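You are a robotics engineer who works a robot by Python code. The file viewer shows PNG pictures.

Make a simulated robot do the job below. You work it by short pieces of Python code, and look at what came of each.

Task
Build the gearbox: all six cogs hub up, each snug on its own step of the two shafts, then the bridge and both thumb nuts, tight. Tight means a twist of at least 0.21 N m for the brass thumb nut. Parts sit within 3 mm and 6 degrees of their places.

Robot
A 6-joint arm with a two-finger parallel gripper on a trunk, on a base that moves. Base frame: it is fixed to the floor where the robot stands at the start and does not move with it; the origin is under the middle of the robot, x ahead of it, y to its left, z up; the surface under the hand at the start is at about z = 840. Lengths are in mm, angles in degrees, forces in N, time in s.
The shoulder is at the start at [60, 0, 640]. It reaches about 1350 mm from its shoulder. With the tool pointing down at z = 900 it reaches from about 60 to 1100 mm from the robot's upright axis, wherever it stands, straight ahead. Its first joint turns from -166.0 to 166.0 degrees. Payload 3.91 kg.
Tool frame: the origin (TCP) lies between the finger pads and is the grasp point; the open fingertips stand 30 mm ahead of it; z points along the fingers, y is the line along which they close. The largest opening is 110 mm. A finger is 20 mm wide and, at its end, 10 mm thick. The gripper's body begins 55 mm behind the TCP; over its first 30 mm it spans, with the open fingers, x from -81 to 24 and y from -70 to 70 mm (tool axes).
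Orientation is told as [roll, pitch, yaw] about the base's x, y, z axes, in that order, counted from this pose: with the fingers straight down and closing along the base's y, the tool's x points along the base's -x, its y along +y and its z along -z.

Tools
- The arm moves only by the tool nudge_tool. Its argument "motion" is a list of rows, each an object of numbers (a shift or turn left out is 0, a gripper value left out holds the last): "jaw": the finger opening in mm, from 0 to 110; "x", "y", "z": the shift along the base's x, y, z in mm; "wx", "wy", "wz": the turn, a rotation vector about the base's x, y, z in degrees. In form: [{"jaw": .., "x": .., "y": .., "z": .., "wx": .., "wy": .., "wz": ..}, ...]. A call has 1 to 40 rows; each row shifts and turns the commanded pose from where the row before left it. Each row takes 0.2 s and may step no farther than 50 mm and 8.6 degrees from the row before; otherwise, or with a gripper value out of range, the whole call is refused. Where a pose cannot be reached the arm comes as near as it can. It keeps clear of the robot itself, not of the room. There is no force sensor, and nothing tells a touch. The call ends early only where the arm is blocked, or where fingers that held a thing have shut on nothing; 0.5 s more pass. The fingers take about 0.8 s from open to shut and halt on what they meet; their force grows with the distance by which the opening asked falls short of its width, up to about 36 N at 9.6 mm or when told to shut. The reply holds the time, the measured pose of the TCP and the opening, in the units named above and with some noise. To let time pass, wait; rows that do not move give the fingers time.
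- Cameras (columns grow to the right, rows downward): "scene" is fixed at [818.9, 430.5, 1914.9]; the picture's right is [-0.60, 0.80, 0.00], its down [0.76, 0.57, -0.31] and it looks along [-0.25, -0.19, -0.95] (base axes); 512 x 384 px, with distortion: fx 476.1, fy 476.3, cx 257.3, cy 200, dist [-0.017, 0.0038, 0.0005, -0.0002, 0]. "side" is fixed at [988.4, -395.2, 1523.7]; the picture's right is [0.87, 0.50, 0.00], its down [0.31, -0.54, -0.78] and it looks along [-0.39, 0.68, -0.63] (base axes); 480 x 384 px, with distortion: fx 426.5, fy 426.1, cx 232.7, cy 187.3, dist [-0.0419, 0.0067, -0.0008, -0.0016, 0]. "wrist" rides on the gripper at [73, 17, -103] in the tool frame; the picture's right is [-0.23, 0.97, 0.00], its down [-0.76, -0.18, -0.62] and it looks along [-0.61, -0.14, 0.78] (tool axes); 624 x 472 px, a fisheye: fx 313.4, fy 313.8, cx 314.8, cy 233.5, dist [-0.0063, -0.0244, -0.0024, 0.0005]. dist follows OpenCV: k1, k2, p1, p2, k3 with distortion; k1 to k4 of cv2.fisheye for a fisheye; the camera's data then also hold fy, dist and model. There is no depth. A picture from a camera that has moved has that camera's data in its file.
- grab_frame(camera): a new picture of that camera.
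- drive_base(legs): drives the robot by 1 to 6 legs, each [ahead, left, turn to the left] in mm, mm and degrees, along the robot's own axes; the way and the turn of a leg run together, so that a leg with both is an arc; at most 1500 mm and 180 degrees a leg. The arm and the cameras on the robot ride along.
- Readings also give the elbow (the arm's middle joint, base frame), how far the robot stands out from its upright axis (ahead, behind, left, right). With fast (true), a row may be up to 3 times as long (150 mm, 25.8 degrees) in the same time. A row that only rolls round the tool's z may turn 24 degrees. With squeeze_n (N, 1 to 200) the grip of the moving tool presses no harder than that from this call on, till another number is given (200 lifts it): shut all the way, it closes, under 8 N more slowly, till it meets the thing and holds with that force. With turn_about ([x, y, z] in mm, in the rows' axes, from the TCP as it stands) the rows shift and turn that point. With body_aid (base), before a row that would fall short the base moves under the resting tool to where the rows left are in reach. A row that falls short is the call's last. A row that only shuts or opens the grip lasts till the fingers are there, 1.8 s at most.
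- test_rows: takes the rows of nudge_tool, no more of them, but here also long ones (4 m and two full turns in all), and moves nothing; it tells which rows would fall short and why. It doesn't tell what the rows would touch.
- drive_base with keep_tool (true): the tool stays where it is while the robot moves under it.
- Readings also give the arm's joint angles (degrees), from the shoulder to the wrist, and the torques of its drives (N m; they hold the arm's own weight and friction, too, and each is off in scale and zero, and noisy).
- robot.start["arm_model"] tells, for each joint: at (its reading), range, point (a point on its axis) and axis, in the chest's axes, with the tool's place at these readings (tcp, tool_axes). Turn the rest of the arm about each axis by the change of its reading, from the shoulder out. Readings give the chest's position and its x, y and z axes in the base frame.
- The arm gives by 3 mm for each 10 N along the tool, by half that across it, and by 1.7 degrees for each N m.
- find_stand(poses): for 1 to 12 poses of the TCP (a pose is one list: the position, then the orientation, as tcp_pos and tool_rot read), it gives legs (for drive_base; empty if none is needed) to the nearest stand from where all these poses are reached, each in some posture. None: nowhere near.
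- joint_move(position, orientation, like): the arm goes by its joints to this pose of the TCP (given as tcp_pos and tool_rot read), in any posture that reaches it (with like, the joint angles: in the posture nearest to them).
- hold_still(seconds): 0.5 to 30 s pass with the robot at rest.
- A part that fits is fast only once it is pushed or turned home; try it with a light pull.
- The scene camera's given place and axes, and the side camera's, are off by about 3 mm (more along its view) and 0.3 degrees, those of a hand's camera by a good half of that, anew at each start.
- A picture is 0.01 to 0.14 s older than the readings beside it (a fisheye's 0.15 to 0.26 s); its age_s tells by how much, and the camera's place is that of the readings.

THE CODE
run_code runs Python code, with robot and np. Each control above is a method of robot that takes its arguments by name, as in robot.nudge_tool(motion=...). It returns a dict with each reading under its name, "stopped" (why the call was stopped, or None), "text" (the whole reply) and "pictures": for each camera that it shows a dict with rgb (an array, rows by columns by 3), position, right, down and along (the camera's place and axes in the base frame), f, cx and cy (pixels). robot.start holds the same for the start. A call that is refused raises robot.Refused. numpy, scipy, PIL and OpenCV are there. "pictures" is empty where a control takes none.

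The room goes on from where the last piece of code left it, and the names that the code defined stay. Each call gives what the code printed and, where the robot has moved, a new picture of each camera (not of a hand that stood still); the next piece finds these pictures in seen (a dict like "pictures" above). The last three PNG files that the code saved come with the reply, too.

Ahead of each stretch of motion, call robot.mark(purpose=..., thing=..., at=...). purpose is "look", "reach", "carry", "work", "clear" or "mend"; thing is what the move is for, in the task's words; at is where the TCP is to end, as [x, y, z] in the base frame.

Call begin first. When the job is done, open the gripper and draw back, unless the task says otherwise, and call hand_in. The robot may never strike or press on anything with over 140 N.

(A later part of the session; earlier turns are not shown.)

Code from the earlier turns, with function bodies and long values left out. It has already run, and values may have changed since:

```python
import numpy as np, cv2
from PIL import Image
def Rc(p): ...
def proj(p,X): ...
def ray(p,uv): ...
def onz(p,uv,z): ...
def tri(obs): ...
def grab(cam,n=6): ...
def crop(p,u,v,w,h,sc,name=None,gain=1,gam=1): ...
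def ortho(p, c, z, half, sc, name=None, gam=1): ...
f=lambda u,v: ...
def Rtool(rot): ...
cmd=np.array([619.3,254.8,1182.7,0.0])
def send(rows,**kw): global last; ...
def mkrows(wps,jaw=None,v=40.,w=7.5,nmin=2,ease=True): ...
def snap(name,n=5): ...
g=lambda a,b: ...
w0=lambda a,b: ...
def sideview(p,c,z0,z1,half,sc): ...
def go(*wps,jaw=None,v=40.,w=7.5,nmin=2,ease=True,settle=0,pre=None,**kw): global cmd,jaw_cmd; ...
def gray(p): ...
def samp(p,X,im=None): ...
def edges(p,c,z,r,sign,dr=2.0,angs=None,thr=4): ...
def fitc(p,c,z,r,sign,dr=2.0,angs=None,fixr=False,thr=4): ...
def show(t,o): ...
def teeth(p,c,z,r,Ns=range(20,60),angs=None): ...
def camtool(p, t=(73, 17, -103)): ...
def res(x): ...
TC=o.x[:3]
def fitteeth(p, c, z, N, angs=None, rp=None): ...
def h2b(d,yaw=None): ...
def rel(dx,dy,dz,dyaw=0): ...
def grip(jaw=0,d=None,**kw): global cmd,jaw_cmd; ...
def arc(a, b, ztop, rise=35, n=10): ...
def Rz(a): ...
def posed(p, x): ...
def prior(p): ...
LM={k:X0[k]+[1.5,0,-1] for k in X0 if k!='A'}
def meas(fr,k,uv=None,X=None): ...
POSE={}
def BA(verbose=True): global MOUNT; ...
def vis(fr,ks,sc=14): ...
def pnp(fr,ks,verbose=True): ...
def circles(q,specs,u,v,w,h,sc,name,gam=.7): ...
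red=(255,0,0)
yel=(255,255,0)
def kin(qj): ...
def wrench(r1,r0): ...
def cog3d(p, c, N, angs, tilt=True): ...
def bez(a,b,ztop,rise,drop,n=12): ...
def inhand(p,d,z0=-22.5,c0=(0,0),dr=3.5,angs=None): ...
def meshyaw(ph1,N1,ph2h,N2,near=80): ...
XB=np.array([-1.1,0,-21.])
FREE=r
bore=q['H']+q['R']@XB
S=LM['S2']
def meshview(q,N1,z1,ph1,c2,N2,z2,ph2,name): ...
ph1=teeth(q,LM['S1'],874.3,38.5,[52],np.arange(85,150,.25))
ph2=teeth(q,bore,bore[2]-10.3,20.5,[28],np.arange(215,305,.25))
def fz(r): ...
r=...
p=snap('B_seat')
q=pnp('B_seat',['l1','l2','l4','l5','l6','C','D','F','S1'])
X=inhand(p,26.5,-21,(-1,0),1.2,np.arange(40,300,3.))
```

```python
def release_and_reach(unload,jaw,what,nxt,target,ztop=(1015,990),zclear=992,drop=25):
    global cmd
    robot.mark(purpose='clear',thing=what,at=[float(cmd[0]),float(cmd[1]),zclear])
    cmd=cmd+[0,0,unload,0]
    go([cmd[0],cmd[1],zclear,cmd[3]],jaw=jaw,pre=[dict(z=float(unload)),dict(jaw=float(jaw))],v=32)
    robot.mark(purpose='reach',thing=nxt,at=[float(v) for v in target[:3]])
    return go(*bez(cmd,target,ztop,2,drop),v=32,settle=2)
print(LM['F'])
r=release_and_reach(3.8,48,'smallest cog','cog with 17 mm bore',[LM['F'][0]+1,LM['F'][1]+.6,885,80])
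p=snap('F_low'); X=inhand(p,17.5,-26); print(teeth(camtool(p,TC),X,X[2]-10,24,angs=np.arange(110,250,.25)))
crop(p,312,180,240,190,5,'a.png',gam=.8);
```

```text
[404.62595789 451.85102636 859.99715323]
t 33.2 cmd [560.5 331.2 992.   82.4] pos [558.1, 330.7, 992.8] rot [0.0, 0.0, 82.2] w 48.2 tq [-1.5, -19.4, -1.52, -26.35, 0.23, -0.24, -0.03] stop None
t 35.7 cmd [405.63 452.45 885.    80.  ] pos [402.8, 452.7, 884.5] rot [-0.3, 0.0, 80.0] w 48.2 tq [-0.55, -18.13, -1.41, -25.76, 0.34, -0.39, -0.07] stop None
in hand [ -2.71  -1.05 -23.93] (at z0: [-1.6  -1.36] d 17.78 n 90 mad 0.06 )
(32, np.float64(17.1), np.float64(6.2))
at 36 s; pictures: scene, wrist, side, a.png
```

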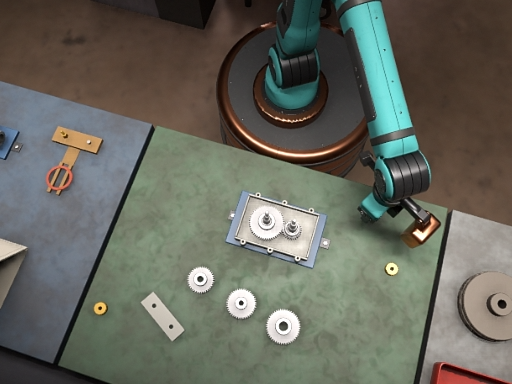

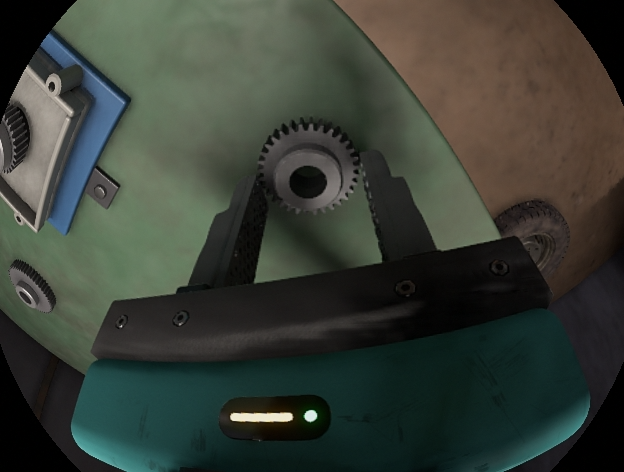

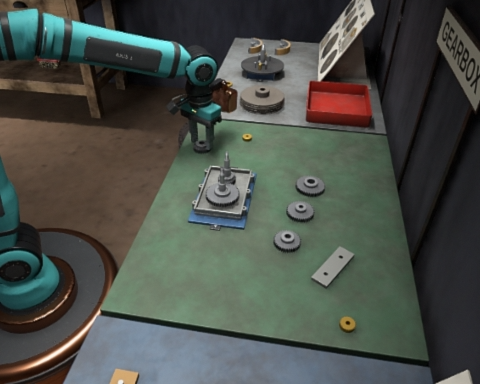

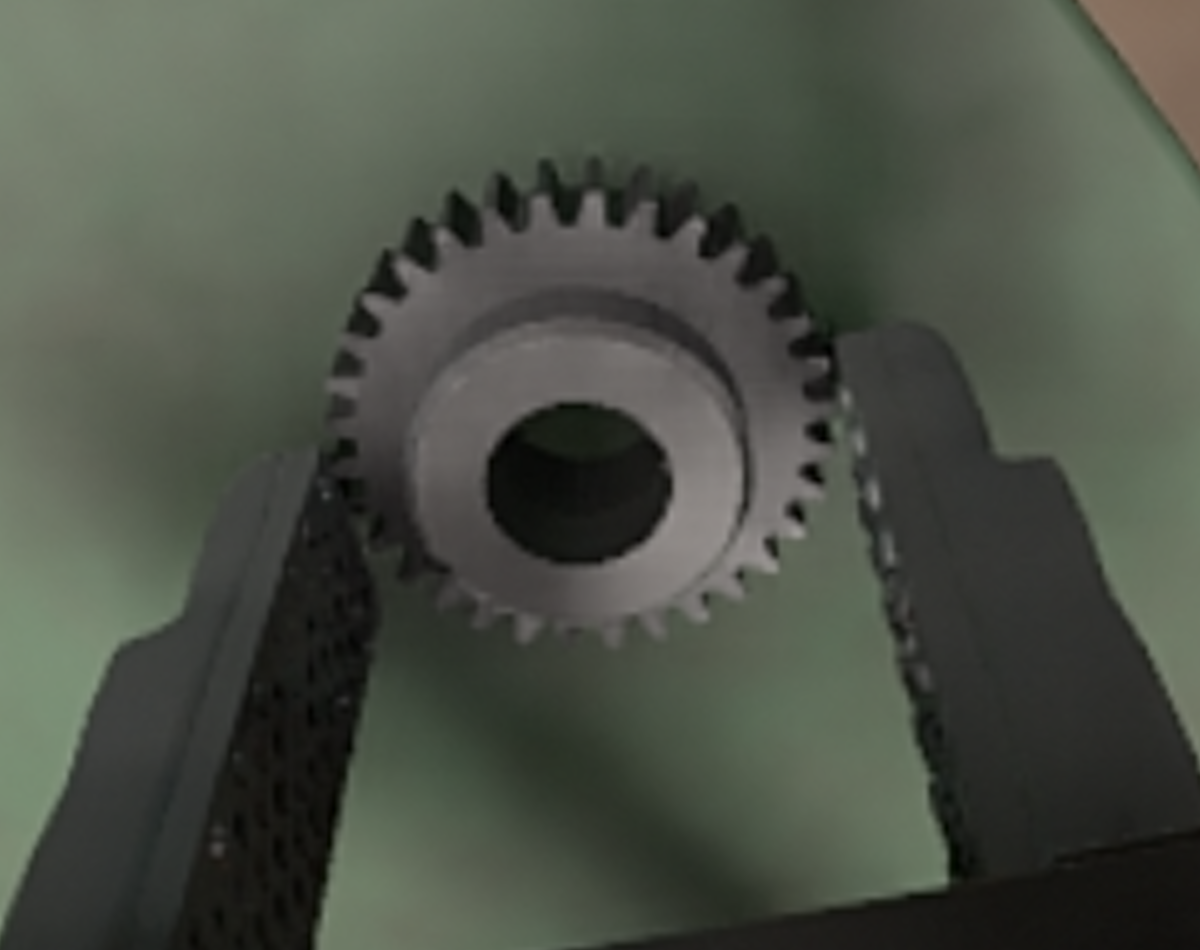

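```python
KS={'S1':['l1','l2','l4','l5','l6','C','D','h1','h2'],'S2':['l1','l2','l5','l6','C','D','S1','h1','h2']}
def held(p,d,N):
    X=inhand(p,d); c=cog3d(camtool(p,TC),X-[0,0,10.3],N,np.arange(105,255,.25),tilt=False); print('teeth',c)
    return X
def carry(name,X,sh,zin,what,yawf=None):
    S=LM[sh]; t=S[:2]-h2b(X[:2])+[.9,.5]
    robot.mark(purpose='carry',thing=what,at=[float(S[0]),float(S[1]),zin-26.])
    go(*bez(cmd,[*t,1001,cmd[3]],(1030,1030),20,8),v=30,settle=2)
    p=snap(name+'_over'); q=pnp(name+'_over',KS[sh]); e=S-(q['H']+q['R']@X); print('shaft-bore',e.round(2))
    return p,q,e
r=grip(0,rel(-2.4,-1.0,-2.4))
p=snap('F_grip'); XF=held(p,17.5,32)
if 28<r['grip_width']<36:
    p,q,e=carry('F',XF,'S1',954,'cog with 17 mm bore'); X2=inhand(p,17.5,XF[2],XF[:2],1.2)
    if np.hypot(*e[:2])<4 and np.linalg.norm(X2-XF)<2.5:
        t=cmd[:2]+e[:2]+[.6,-.6]
        FREE=go([*t,992,80],[*t,954,80],v=16,settle=2)
        p=snap('F_in'); q=pnp('F_in',KS['S1']); bore=q['H']+q['R']@XF; print('shaft-bore',LM['S1']-bore)
        S=LM['S1'];circles(q,[(S,S[2],3,red),(S,929.3,5.5,red),(bore,bore[2],8.75,yel)],311,175,140,140,8,'a.png')
```

```text
t 36.6 cmd [406.19 449.91 882.6   80.  ] pos [404.1, 450.8, 882.2] rot [-0.3, 0.0, 80.0] w 32.5 tq [-1.28, -17.15, -1.42, -22.74, 0.22, 0.08, -0.08] stop None
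in hand [ -1.15   0.01 -21.66] (at z0: [-0.68 -0.12] d 17.62 n 90 mad 0.06 )
teeth (array([ -1.23,  -0.1 , -31.36,  -0.02,   0.16]), np.float64(0.624), np.float64(5.87))
t 39.9 cmd [ 580.55  274.78 1001.     80.  ] pos [580.2, 273.7, 1000.8] rot [0.0, 0.2, 79.9] w 32.5 tq [-0.44, -19.48, -1.57, -27.44, 0.43, -0.34, -0.07] stop None
F_over hand [ 579.88  274.4  1001.37    0.08    0.14   -0.12] -cmd [-0.66 -0.39  0.37] {'l1': 0.16, 'l4': 0.01, 'l5': 0.04, 'l6': 0.11, 'C': 0.03, 'D': 0.06, 'h1': 0.07, 'h2': 0.02}
shaft-bore [ -0.18  -0.14 -28.79]
in hand [ -1.49   0.11 -21.09] (at z0: [-1.17  0.03] d 17.58 n 68 mad 0.06 )
t 41.2 cmd [580.96 274.04 954.    80.  ] pos [581.0, 274.6, 955.2] rot [0.1, 0.2, 79.9] w 32.5 tq [-0.27, -20.17, -1.68, -27.6, 0.35, -0.34, -0.09] stop None
F_in hand [581.18 273.59 955.21   0.04   0.2   -0.11] -cmd [ 0.22 -0.45  1.21] {'l1': 0.13, 'l2': 1.31, 'l4': 0.03, 'l5': 0.05, 'l6': 0.25, 'C': 0.11, 'D': 0.05, 'h1': 0.06, 'h2': 0.1}
shaft-bore [-1.45565946  0.6750876  17.37192757]
at 41 s; pictures: scene, wrist, side, a.png
```

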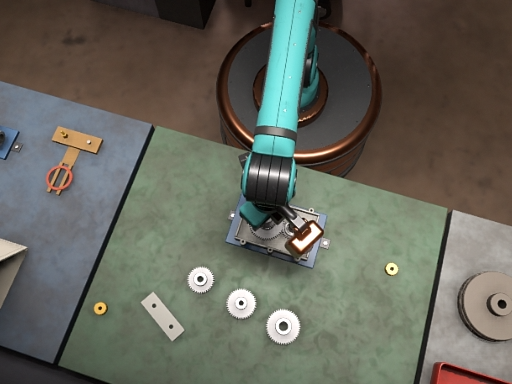

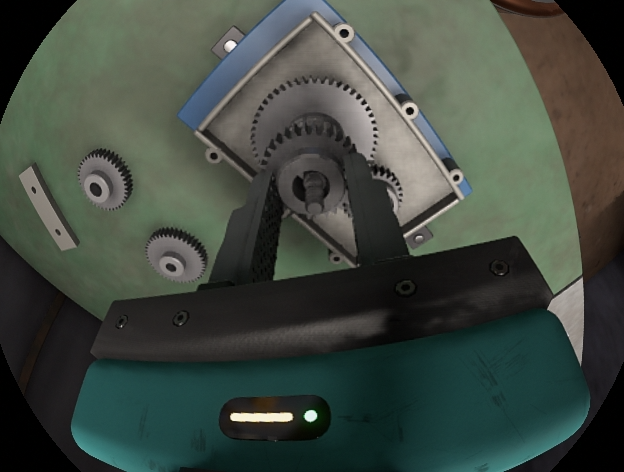

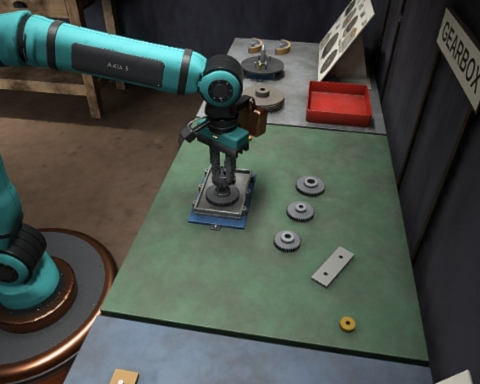

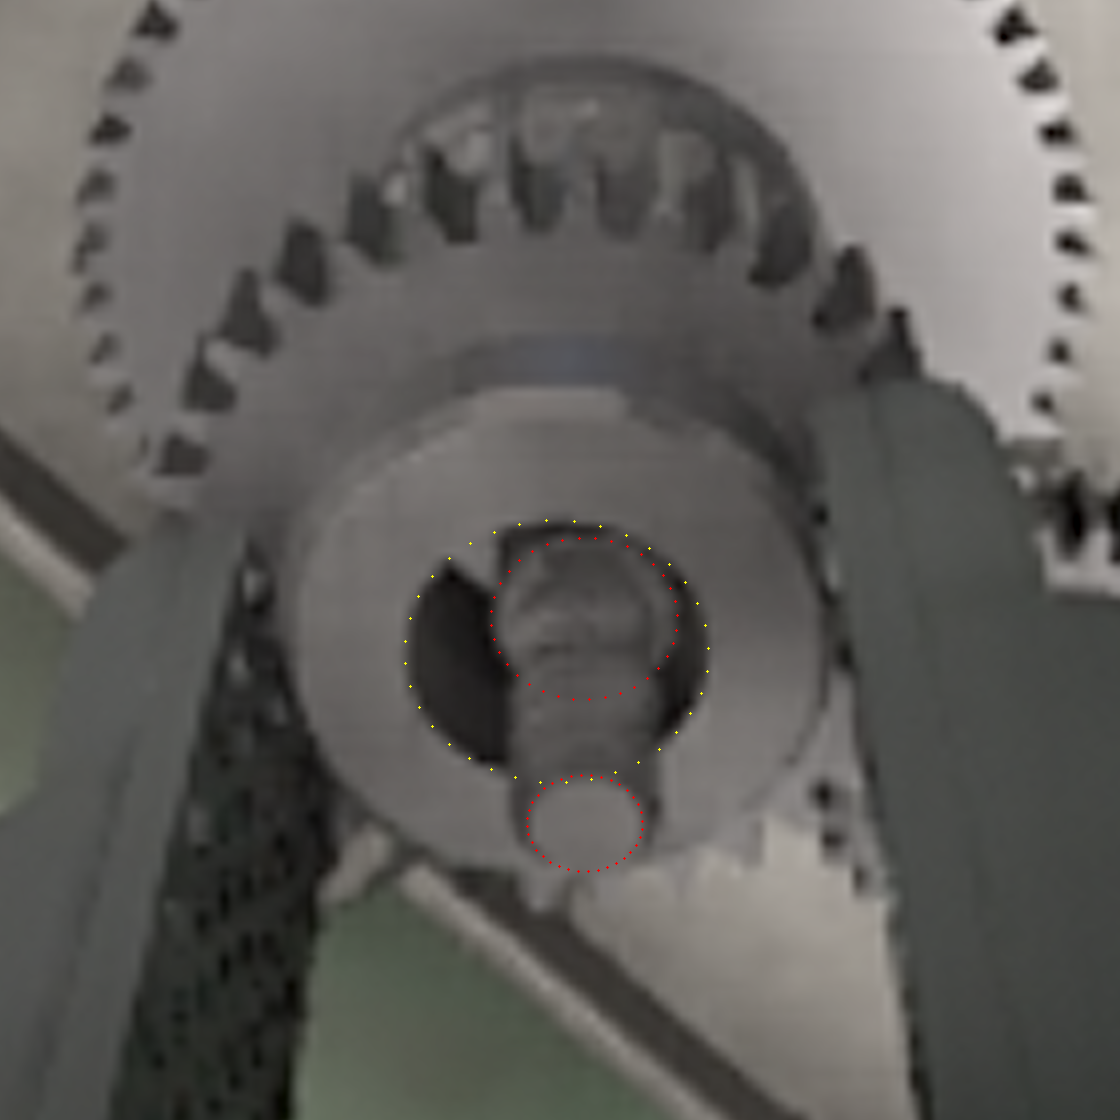

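```python
t=cmd[:2]+[-1.45,.7]
r=go([*t,950.5,80],[*t,924,80],v=7,settle=1); print(wrench(r,FREE))
p=snap('F_seat'); q=pnp('F_seat',KS['S1'])
X=inhand(p,17.5,XF[2],XF[:2],1.2,np.arange(40,300,3.)); print('hub top',q['H']+q['R']@X,q['H']+q['R']@XF)
crop(p,311,170,240,200,5,'a.png',gam=.7);
```

```text
t 42.7 cmd [579.51 274.74 924.    80.  ] pos [579.1, 273.9, 928.4] rot [-0.1, 0.2, 79.9] w 32.5 tq [-0.95, -15.25, -1.49, -19.04, 0.61, 0.53, -0.08] stop None
('full', array([ 6.75,  2.24, 12.98, -0.29,  0.51,  0.01]), 'force only', array([ 3.8,  0.8, 12.2]), 'res', array([-0.04, -1.21,  0.73, -0.  , -0.03,  0.01]))
F_seat hand [579.04 274.24 928.23  -0.04   0.03  -0.12] -cmd [-0.47 -0.5   4.23] {'l1': 0.06, 'l4': 0.02, 'l5': 0.06, 'l6': 0.09, 'C': 0.02, 'D': 0.06, 'h1': 0.05, 'h2': 0.09}
in hand [ -1.74   0.16 -20.64] (at z0: [-1.17  0.02] d 17.64 n 87 mad 0.1 )
hub top [578.56155299 272.54301631 907.59102308] [578.81909749 273.0983955  906.57473165]
at 43 s; pictures: scene, wrist, side, a.png
```

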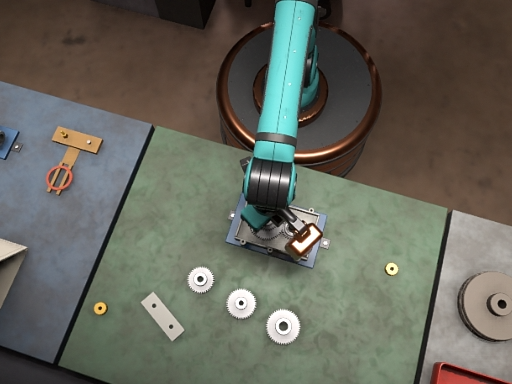

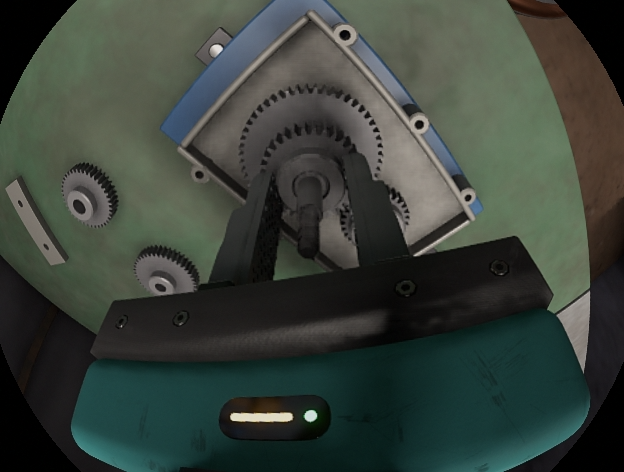

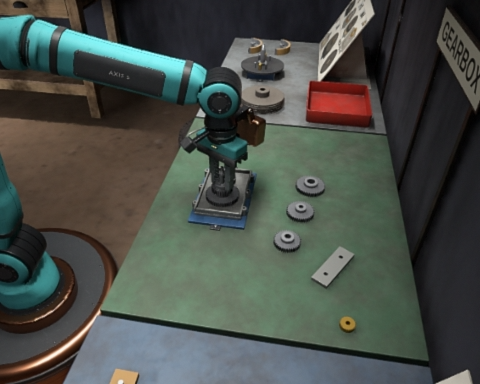

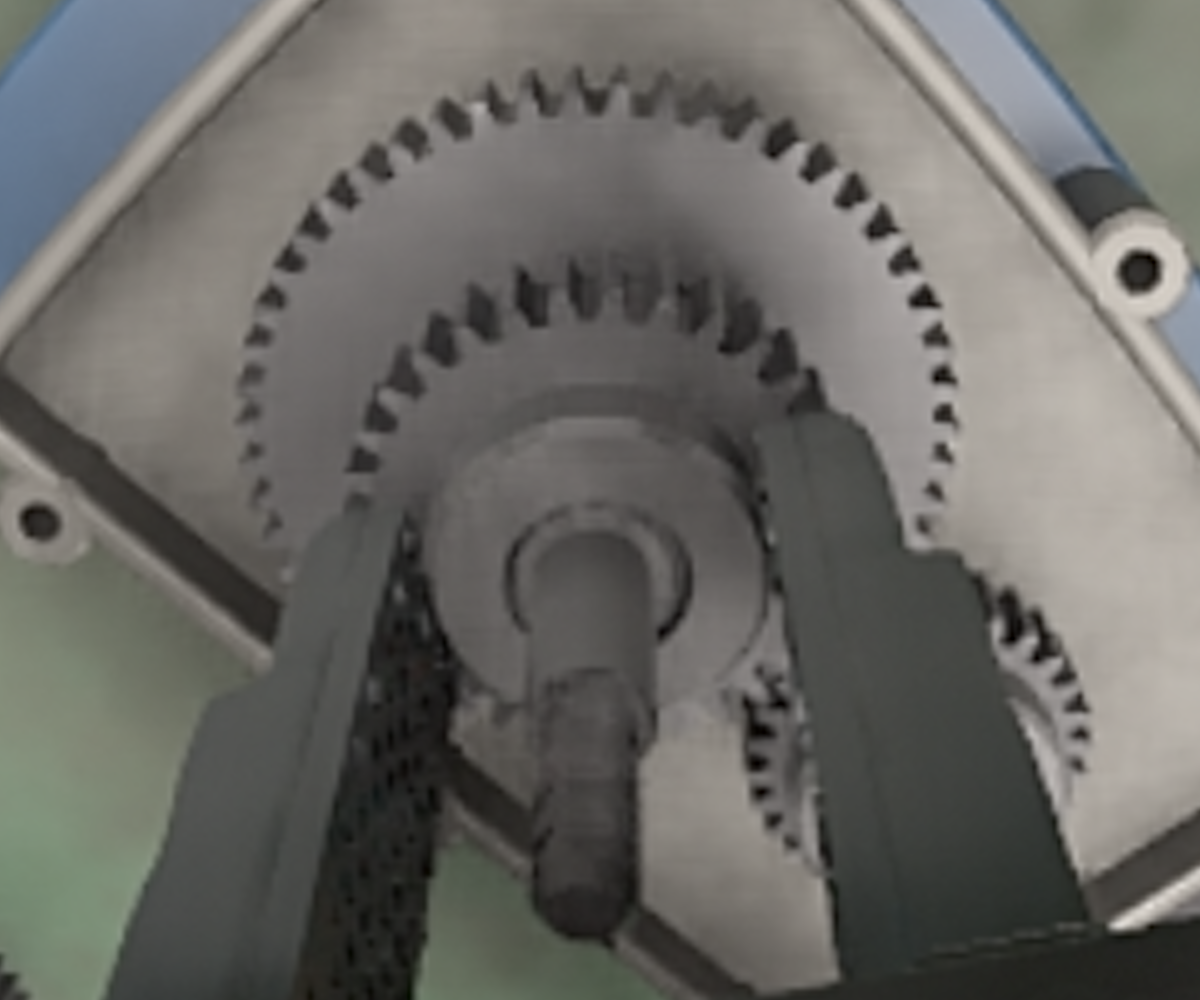

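```python
print(LM['E'])
r=release_and_reach(3.3,50,'cog with 17 mm bore','cog with 20 mm bore',[LM['E'][0]+.8,LM['E'][1]+.3,885,80],ztop=(1008,985))
p=snap('E_low'); X=inhand(p,20.5,-26); print(teeth(camtool(p,TC),X,X[2]-10,36,angs=np.arange(110,250,.25)))
crop(p,312,180,240,190,5,'a.png',gam=.8);
```

```text
[742.33105275 438.53378987 859.99995217]
t 44.7 cmd [579.51 274.74 992.    80.  ] pos [578.5, 272.6, 992.6] rot [-0.1, 0.2, 79.9] w 50.4 tq [-0.78, -18.22, -1.45, -26.87, 0.26, -0.19, -0.05] stop None
t 47.7 cmd [743.13 438.83 885.    80.  ] pos [741.5, 437.3, 884.4] rot [-0.1, 0.2, 79.9] w 50.4 tq [-0.72, -37.9, -1.36, -26.49, 0.31, -0.28, -0.08] stop None
in hand [  0.06   0.96 -22.08] (at z0: [2.29 0.42] d 21.14 n 90 mad 0.09 )
(48, np.float64(17.5), np.float64(2.38))
at 48 s; pictures: scene, wrist, side, a.png
```

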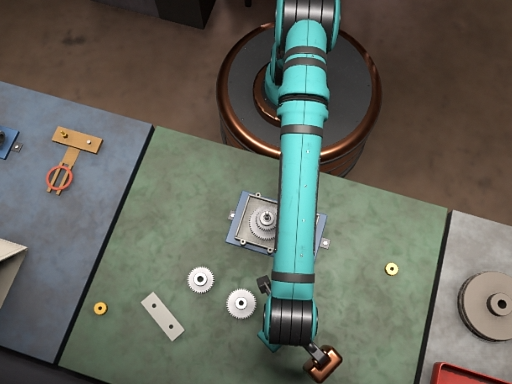

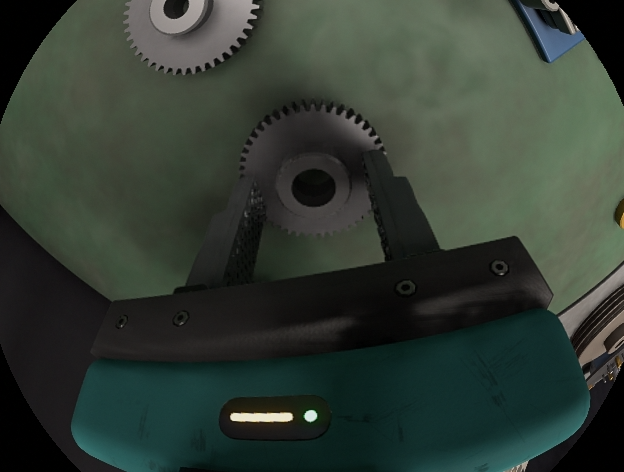

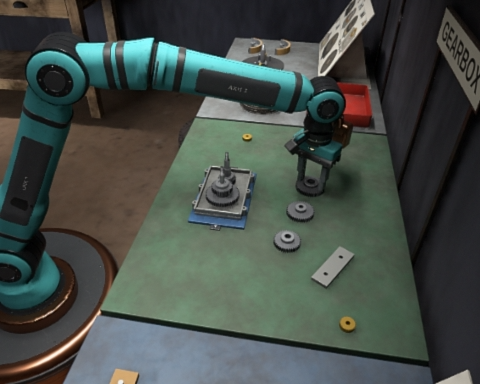

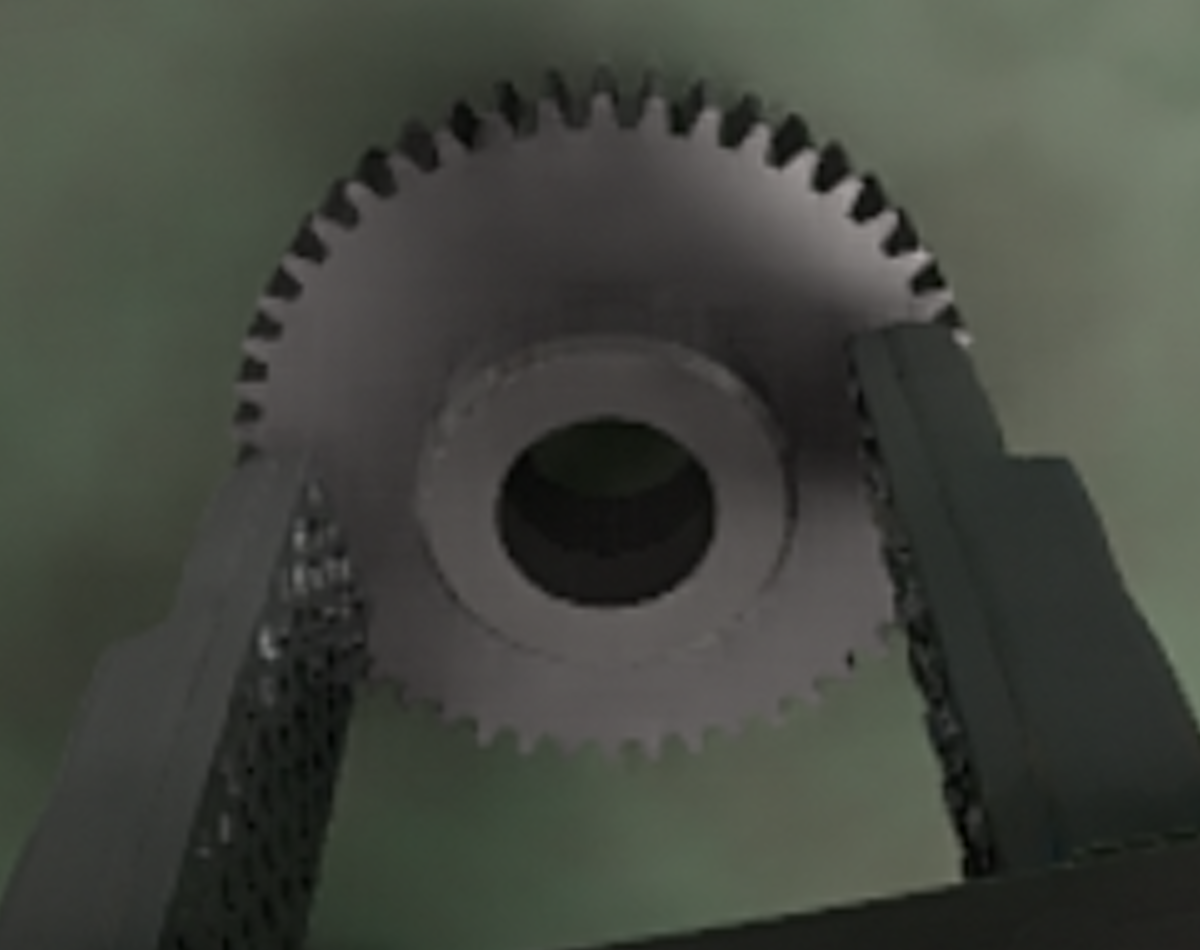

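```python
r=grip(0,rel(.2,.9,-.6))
p=snap('E_grip'); XE=held(p,20.5,48)
def phases(q,X,N1,z1,N2):
    bore=q['H']+q['R']@X
    a=teeth(q,LM['S1'],z1,.75*N1-.5,[N1],np.arange(80,175,.25)); b=teeth(q,bore,bore[2]-10.3,.75*N2-.5,[N2],np.arange(225,315,.25))
    y=meshyaw(a[2],N1,b[2]-q['cmd'][3],N2); print('phases',a,b,'yaw',y); return a[2],b[2],y,bore
if 31<r['grip_width']<39:
    p,q,e=carry('E',XE,'S2',954,'cog with 20 mm bore'); X2=inhand(p,20.5,XE[2],XE[:2],1.2)
    c1=cog3d(q,[*LM['S1'][:2],896.3],32,np.arange(120,330,.25),tilt=False); print(c1)
    a_,b_,y_,bore=phases(q,XE,32,896.3,48); y_=meshyaw(c1[2],32,b_-80,48); print(y_)
    if np.hypot(*e[:2])<4 and np.linalg.norm(X2-XE)<2.5:
        t=cmd[:2]+e[:2]
        FREE=go([*t,992,y_],[*t,954,y_],v=16,settle=2)
        p=snap('E_in'); q=pnp('E_in',KS['S2']); a_,b_,y_,bore=phases(q,XE,32,896.3,48); print('shaft-bore',LM['S2']-bore)
        meshview(q,32,896.3,a_,bore,48,bore[2]-10.3,b_,'b.png')
        S=LM['S2'];circles(q,[(S,S[2],3,red),(S,929.3,7,red),(bore,bore[2],10.25,yel)],311,175,140,140,7,'a.png')
```

```text
t 48.6 cmd [742.28 439.19 884.4   80.  ] pos [741.1, 437.1, 884.8] rot [-0.1, 0.3, 79.9] w 35.5 tq [-1.9, -37.77, -1.61, -27.32, 0.34, -0.38, -0.01] stop None
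in hand [  0.01   0.06 -21.91] (at z0: [ 0.35 -0.03] d 20.6 n 90 mad 0.06 )
teeth (array([  0.57,  -0.09, -32.8 ,   0.48,  -0.33]), np.float64(0.651), np.float64(2.49))
t 51.5 cmd [ 560.34  330.54 1001.     80.  ] pos [560.8, 330.9, 1001.5] rot [0.1, 0.3, 79.9] w 35.5 tq [-0.83, -21.95, -1.46, -29.12, 0.36, -0.28, -0.08] stop None
E_over hand [ 560.91  331.8  1004.21   -0.14    0.13   -0.14] -cmd [0.57 1.26 3.21] {'l1': 0.08, 'l2': 0.16, 'l5': 0.07, 'l6': 0.1, 'C': 0.03, 'D': 0.13, 'S1': 0.05, 'h1': 0.08, 'h2': 0.04}
shaft-bore [ -1.42  -1.7  -31.37]
in hand [ -0.24   0.16 -21.58] (at z0: [-0.06  0.11] d 20.55 n 73 mad 0.07 )
(array([579.7 , 273.59, 893.19,   2.29,   0.03]), np.float64(0.642), np.float64(7.49))
phases (32, np.float64(27.8), np.float64(7.61)) (48, np.float64(18.0), np.float64(0.0)) yaw 81.02802386728615
81.10802386728614
t 52.8 cmd [558.92 328.84 954.    81.11] pos [557.6, 328.7, 955.3] rot [0.0, 0.2, 80.9] w 35.5 tq [-1.31, -22.08, -1.43, -29.05, 0.35, -0.28, -0.05] stop None
E_in hand [558.73 329.08 956.96  -0.17   0.19  -0.21] -cmd [-0.19  0.23  2.96] {'l1': 0.16, 'l2': 0.13, 'l5': 0.1, 'l6': 0.08, 'C': 0.11, 'D': 0.04, 'S1': 0.03, 'h1': 0.11}
phases (32, np.float64(22.9), np.float64(7.62)) (48, np.float64(17.1), np.float64(1.02)) yaw 81.10938106790564
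shaft-bore [ 0.78775757  1.03445113 15.87679821]
at 53 s; pictures: scene, wrist, side, b.png, a.png
```

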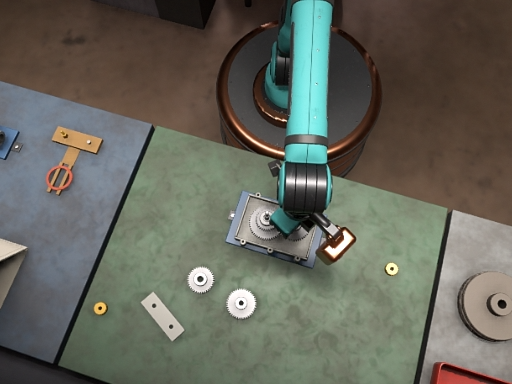

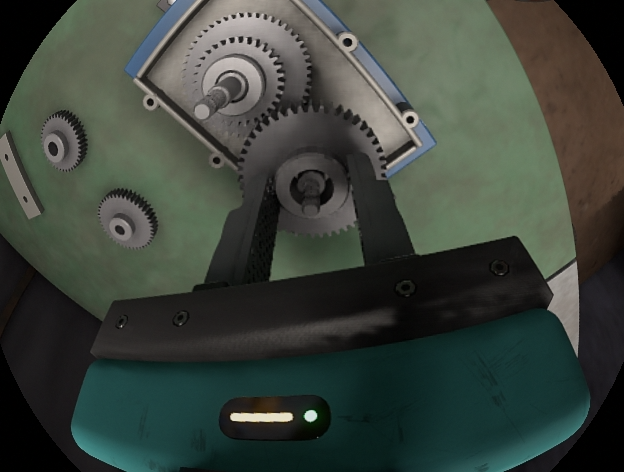

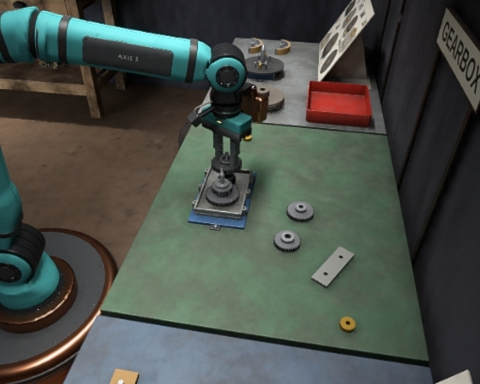

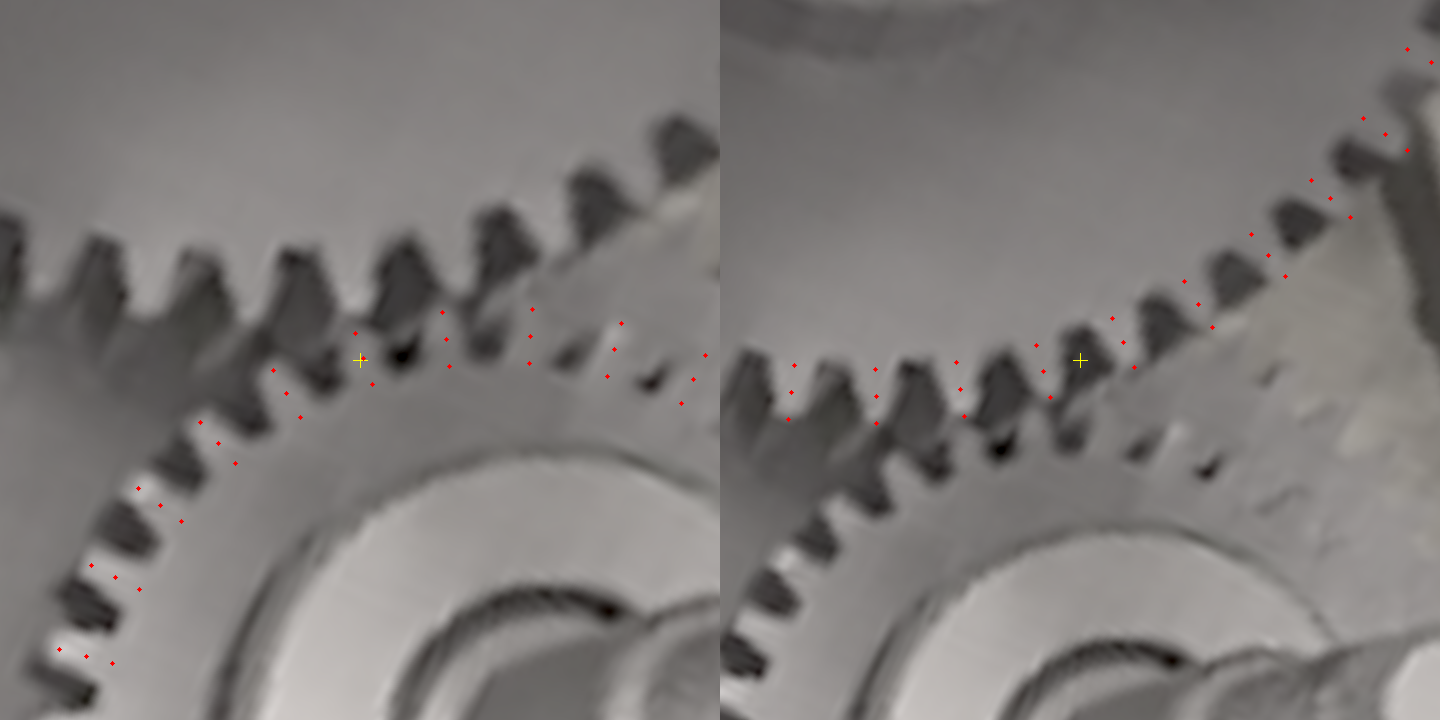

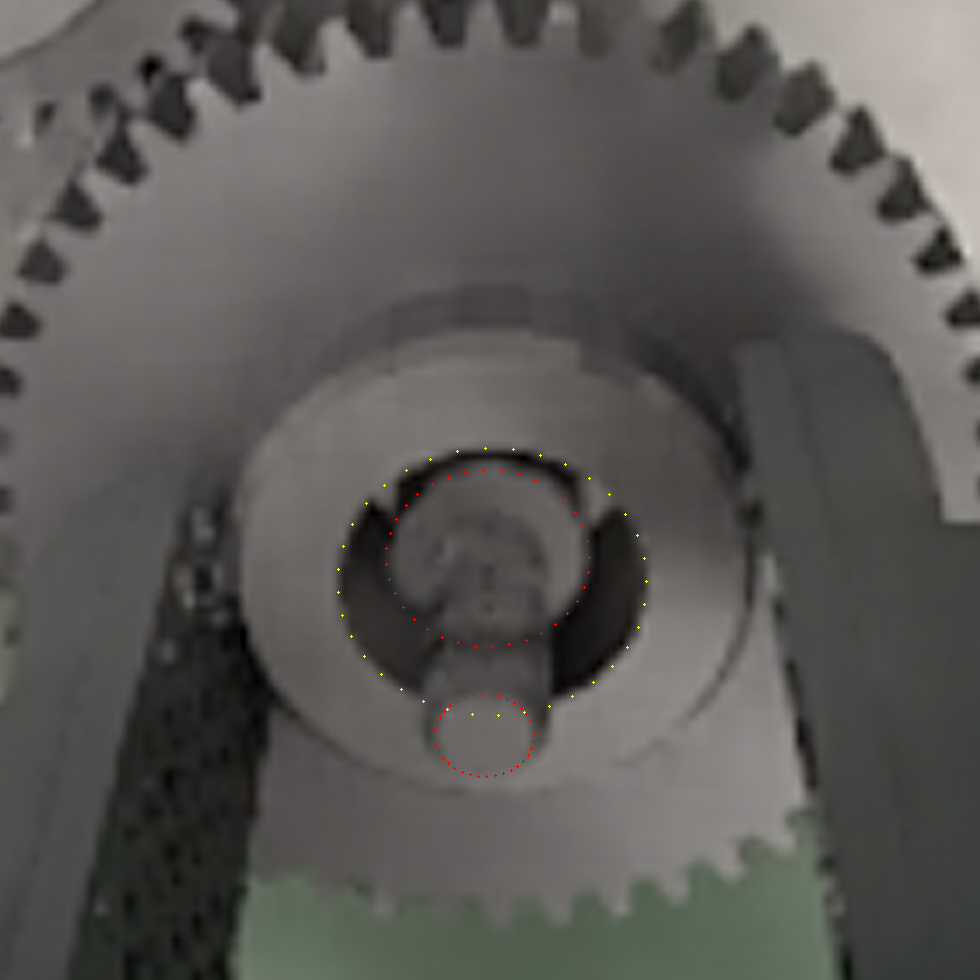

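```python
t=cmd[:2]+[.7,.8]
r=go([*t,950,y_],[*t,934,y_],v=7); print(wrench(r,FREE))
if fz(r)<7:
    r=go([*t,922.3,y_],v=6,settle=1); print(wrench(r,FREE))
p=snap('E_seat'); q=pnp('E_seat',KS['S2'])
X=inhand(p,20.5,XE[2],XE[:2],1.2,np.arange(40,300,3.)); print('hub top',q['H']+q['R']@X,q['H']+q['R']@XE)
crop(p,290,150,260,220,5,'a.png',gam=.7);
```

```text
t 54.0 cmd [559.62 329.64 934.    81.11] pos [557.9, 326.8, 936.3] rot [-0.2, 0.1, 81.1] w 35.5 tq [0.87, -21.92, -1.41, -26.63, -0.21, 0.29, -0.06] stop None
('full', array([ 1.34,  5.31,  2.77, -0.3 ,  0.12, -0.01]), 'force only', array([0.6, 3.5, 2.3]), 'res', array([ 0.64, -0.58,  0.36,  0.04, -0.02, -0.01]))
t 54.8 cmd [559.62 329.64 922.3   81.11] pos [558.7, 328.3, 929.2] rot [-0.2, 0.0, 81.0] w 35.5 tq [-1.02, -15.25, -1.54, -20.04, 0.38, -0.33, -0.08] stop None
('full', array([ 3.89,  3.24, 15.87, -0.73,  0.85, -0.03]), 'force only', array([-0.1, -0.1, 14.6]), 'res', array([ 0.31, -1.84,  1.14,  0.02, -0.05, -0.03]))
E_seat hand [558.94 328.96 929.08   0.14  -0.    -0.21] -cmd [-0.68 -0.68  6.78] {'l1': 0.1, 'l2': 0.11, 'l5': 0.09, 'l6': 0.08, 'C': 0.11, 'D': 0.05, 'S1': 0.06, 'h2': 0.05}
in hand [ -0.14   0.14 -21.46] (at z0: [0.11 0.08] d 20.57 n 87 mad 0.05 )
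hub top [558.77371028 328.89318662 907.61924745] [558.87818953 329.03504067 907.16986911]
at 55 s; pictures: scene, wrist, side, a.png
```

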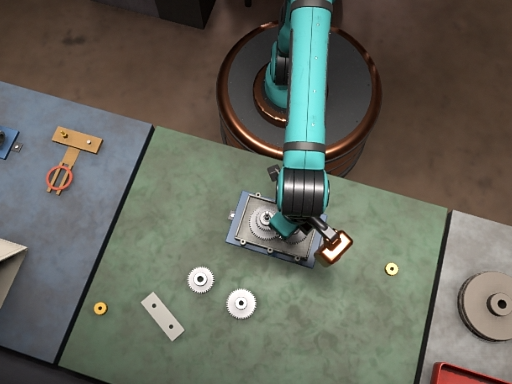

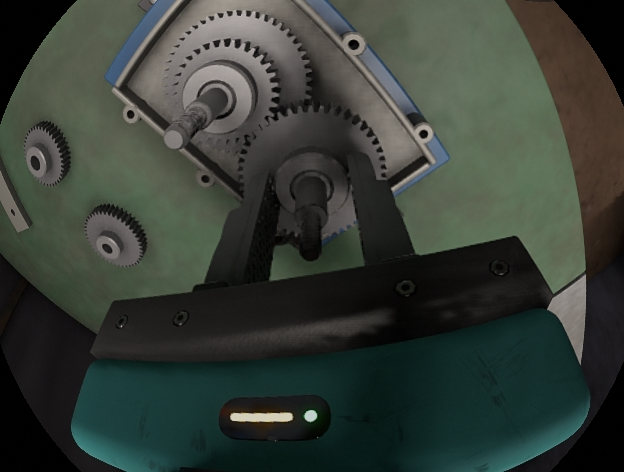

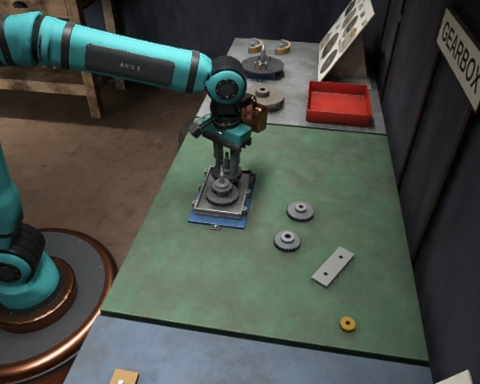

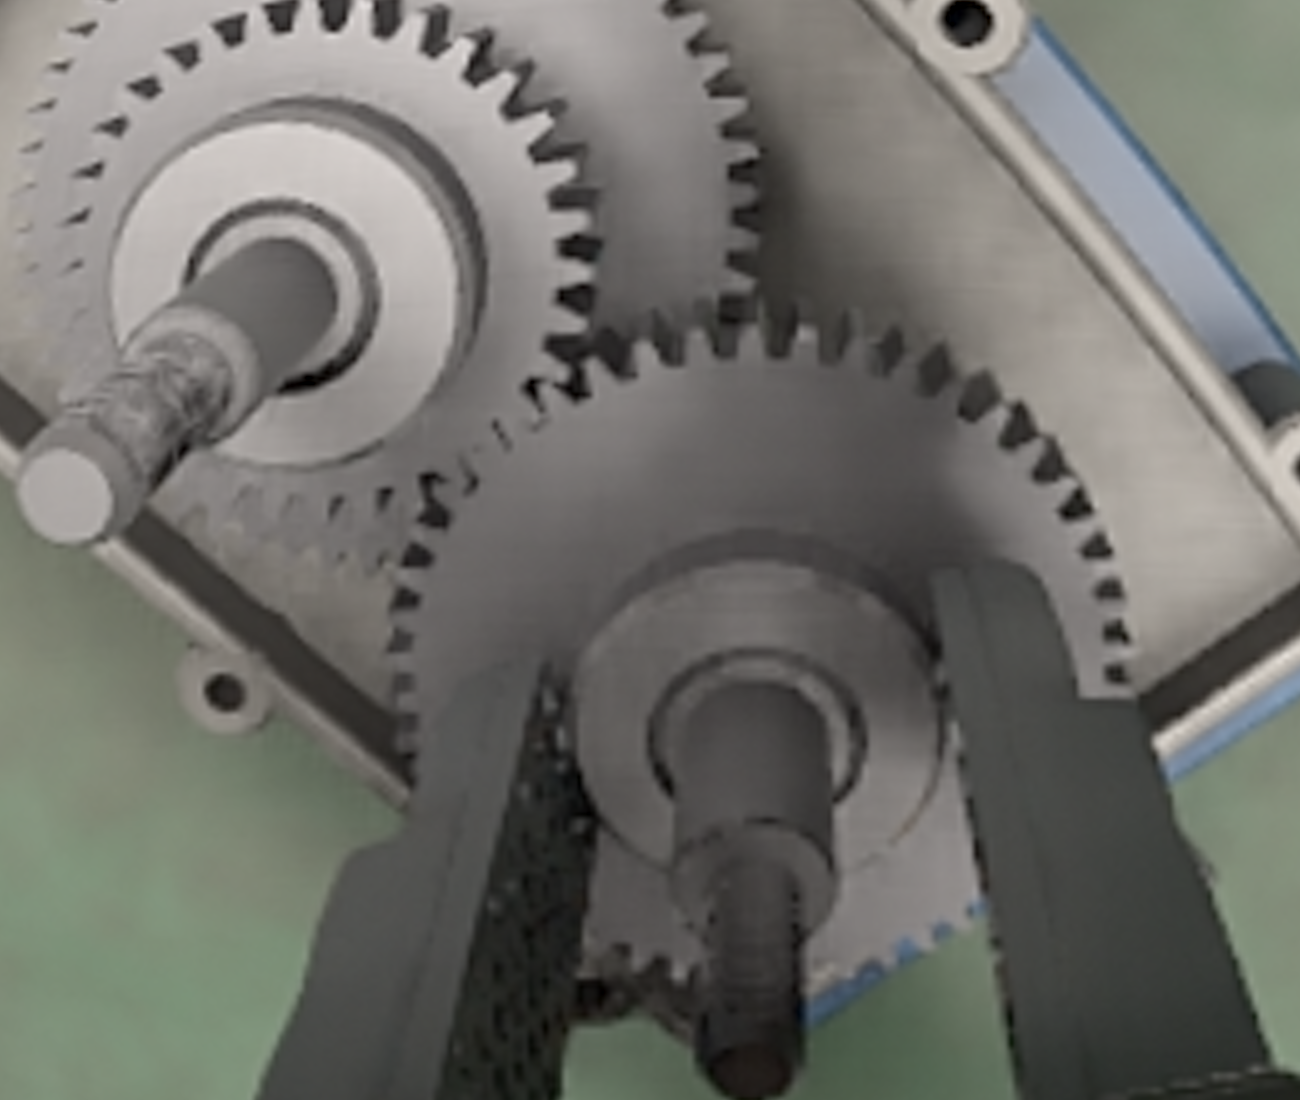

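```python
print(LM['D'])
r=release_and_reach(4.2,48,'cog with 20 mm bore','cog with 11 mm bore',[LM['D'][0]+.3,LM['D'][1]+.5,885,80],ztop=(1008,985))
p=snap('D_low'); X=inhand(p,11.5,-24); print(teeth(camtool(p,TC),X,X[2]-10,31.5,angs=np.arange(110,250,.25)))
print(cog3d(camtool(p,TC),X-[0,0,10.3],42,np.arange(105,255,.25),tilt=False))
crop(p,312,180,240,190,5,'a.png',gam=.8);
```

```text
[757.52644319 335.17084795 859.99923821]
t 56.7 cmd [559.62 329.64 992.    81.11] pos [558.9, 329.3, 993.5] rot [-0.1, 0.1, 81.1] w 47.7 tq [-1.52, -19.4, -1.55, -26.9, 0.24, -0.2, -0.03] stop None
t 59.2 cmd [757.83 335.67 885.    80.  ] pos [757.2, 335.0, 887.9] rot [0.0, -0.1, 80.0] w 47.7 tq [-1.13, -34.93, -1.44, -25.74, 0.3, -0.3, -0.07] stop None
in hand [ -0.57   0.96 -27.66] (at z0: [-2.54  1.45] d 11.18 n 90 mad 0.09 )
(42, np.float64(16.2), np.float64(7.18))
(array([ -0.26,   0.97, -37.97,   0.21,  -0.28]), np.float64(0.655), np.float64(7.28))
at 59 s; pictures: scene, wrist, side, a.png
```

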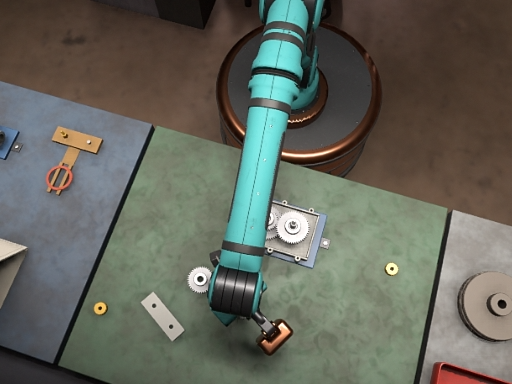

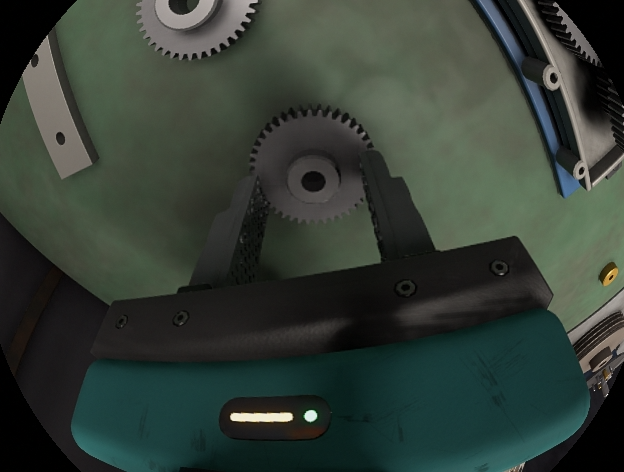

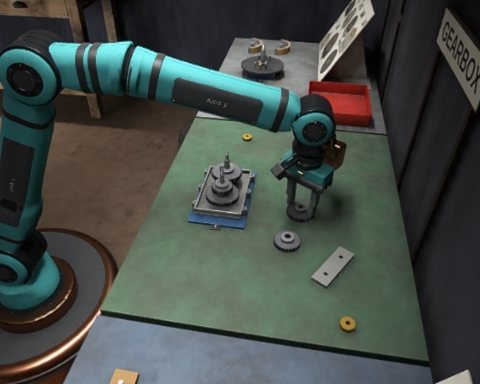

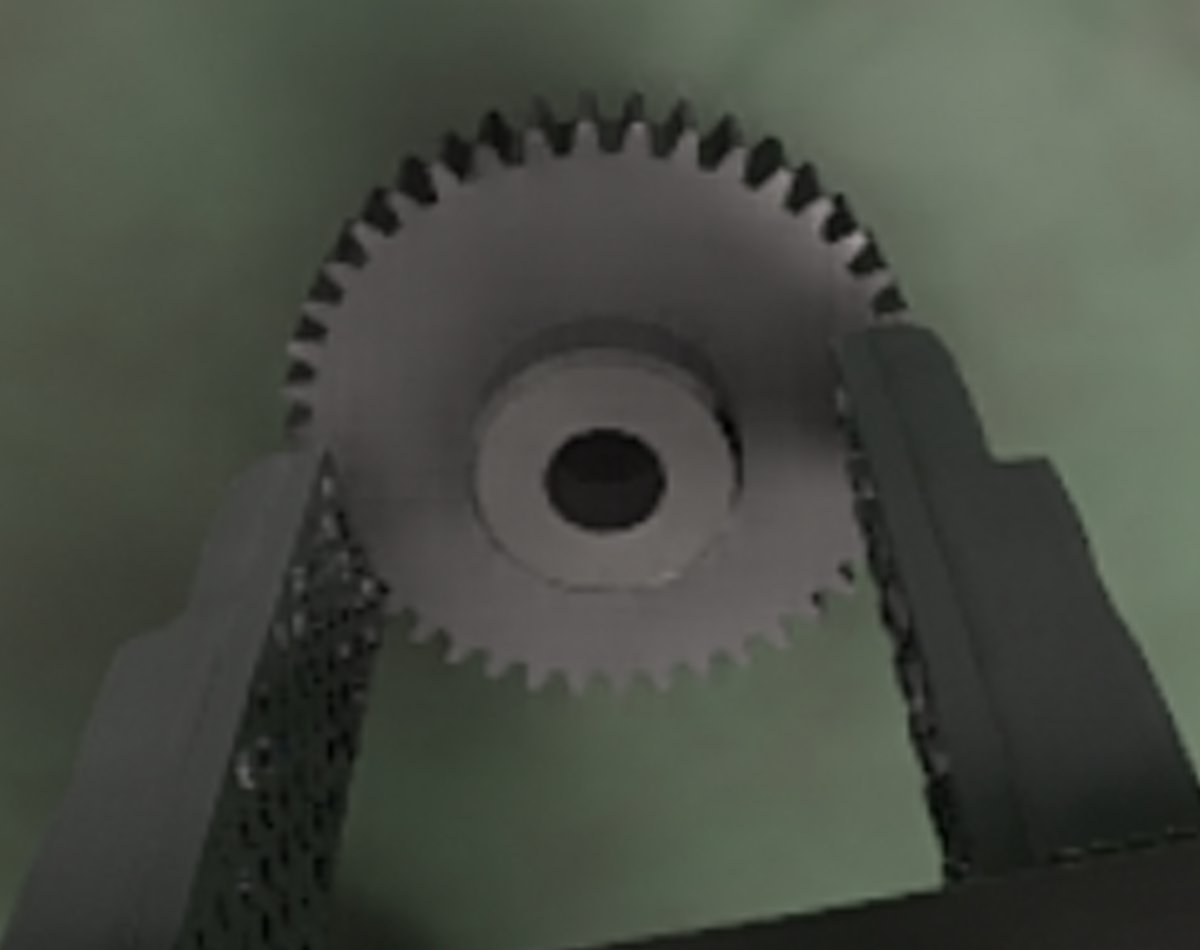

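```python
for k in KS: KS[k]=[x for x in KS[k] if x!='D']
KS['S1']=[x for x in KS['S1'] if x!='l2']
r=grip(0,rel(0,.9,-5.8))
p=snap('D_grip'); XD=held(p,11.5,42)
if 22<r['grip_width']<30:
    p,q,e=carry('D',XD,'S1',977,'cog with 11 mm bore'); X2=inhand(p,11.5,XD[2],XD[:2],1.2)
    if np.hypot(*e[:2])<4 and np.linalg.norm(X2-XD)<3:
        t=cmd[:2]+e[:2]+[-.2,0]; dz=q['H'][2]-cmd[2]
        FREE=go([*t,998-dz,80],[*t,977.5-dz,80],v=8,settle=2)
        p=snap('D_in'); q=pnp('D_in',KS['S1']); bore=q['H']+q['R']@XD; print('shaft-bore',LM['S1']-bore)
        S=LM['S1'];circles(q,[(S,S[2],3,red),(bore,bore[2],5.75,yel)],311,175,140,140,7,'a.png')
```

```text
t 60.3 cmd [756.94 335.83 879.2   80.  ] pos [755.6, 334.0, 882.6] rot [0.0, 0.0, 80.0] w 26.0 tq [-1.29, -31.7, -1.38, -23.17, 0.44, -0.35, -0.02] stop None
in hand [  0.42   0.01 -20.67] (at z0: [ 1.48 -0.27] d 11.67 n 90 mad 0.06 )
teeth (array([  0.71,  -0.01, -31.06,  -0.06,   0.19]), np.float64(0.662), np.float64(7.11))
t 63.1 cmd [ 580.27  273.24 1001.     80.  ] pos [578.2, 270.7, 999.6] rot [0.1, 0.0, 80.0] w 26.0 tq [-0.43, -20.24, -1.36, -28.43, 0.37, -0.32, -0.08] stop None
D_over hand [ 579.18  271.38 1000.67    0.06    0.27   -0.16] -cmd [-1.09 -1.86 -0.33] {'l1': 0.03, 'l4': 0.03, 'l5': 0.12, 'l6': 0.07, 'C': 0.09, 'h1': 0.1, 'h2': 0.14}
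shaft-bore [  0.28   1.34 -29.08]
in hand [  0.22   0.06 -20.34] (at z0: [0.41 0.02] d 11.53 n 90 mad 0.05 )
t 64.3 cmd [580.35 274.57 977.83  80.  ] pos [578.9, 273.4, 979.4] rot [0.1, 0.0, 80.0] w 26.0 tq [-1.05, -20.0, -1.46, -28.36, 0.36, -0.28, -0.07] stop None
D_in hand [579.62 273.22 980.04   0.06   0.33  -0.16] -cmd [-0.74 -1.36  2.21] {'l1': 0.13, 'l4': 0.04, 'l5': 0.12, 'l6': 0.05, 'C': 0.1, 'h1': 0.11, 'h2': 0.16}
shaft-bore [-0.12914519 -0.50134329 -8.45341086]
at 64 s; pictures: scene, wrist, side, a.png
```

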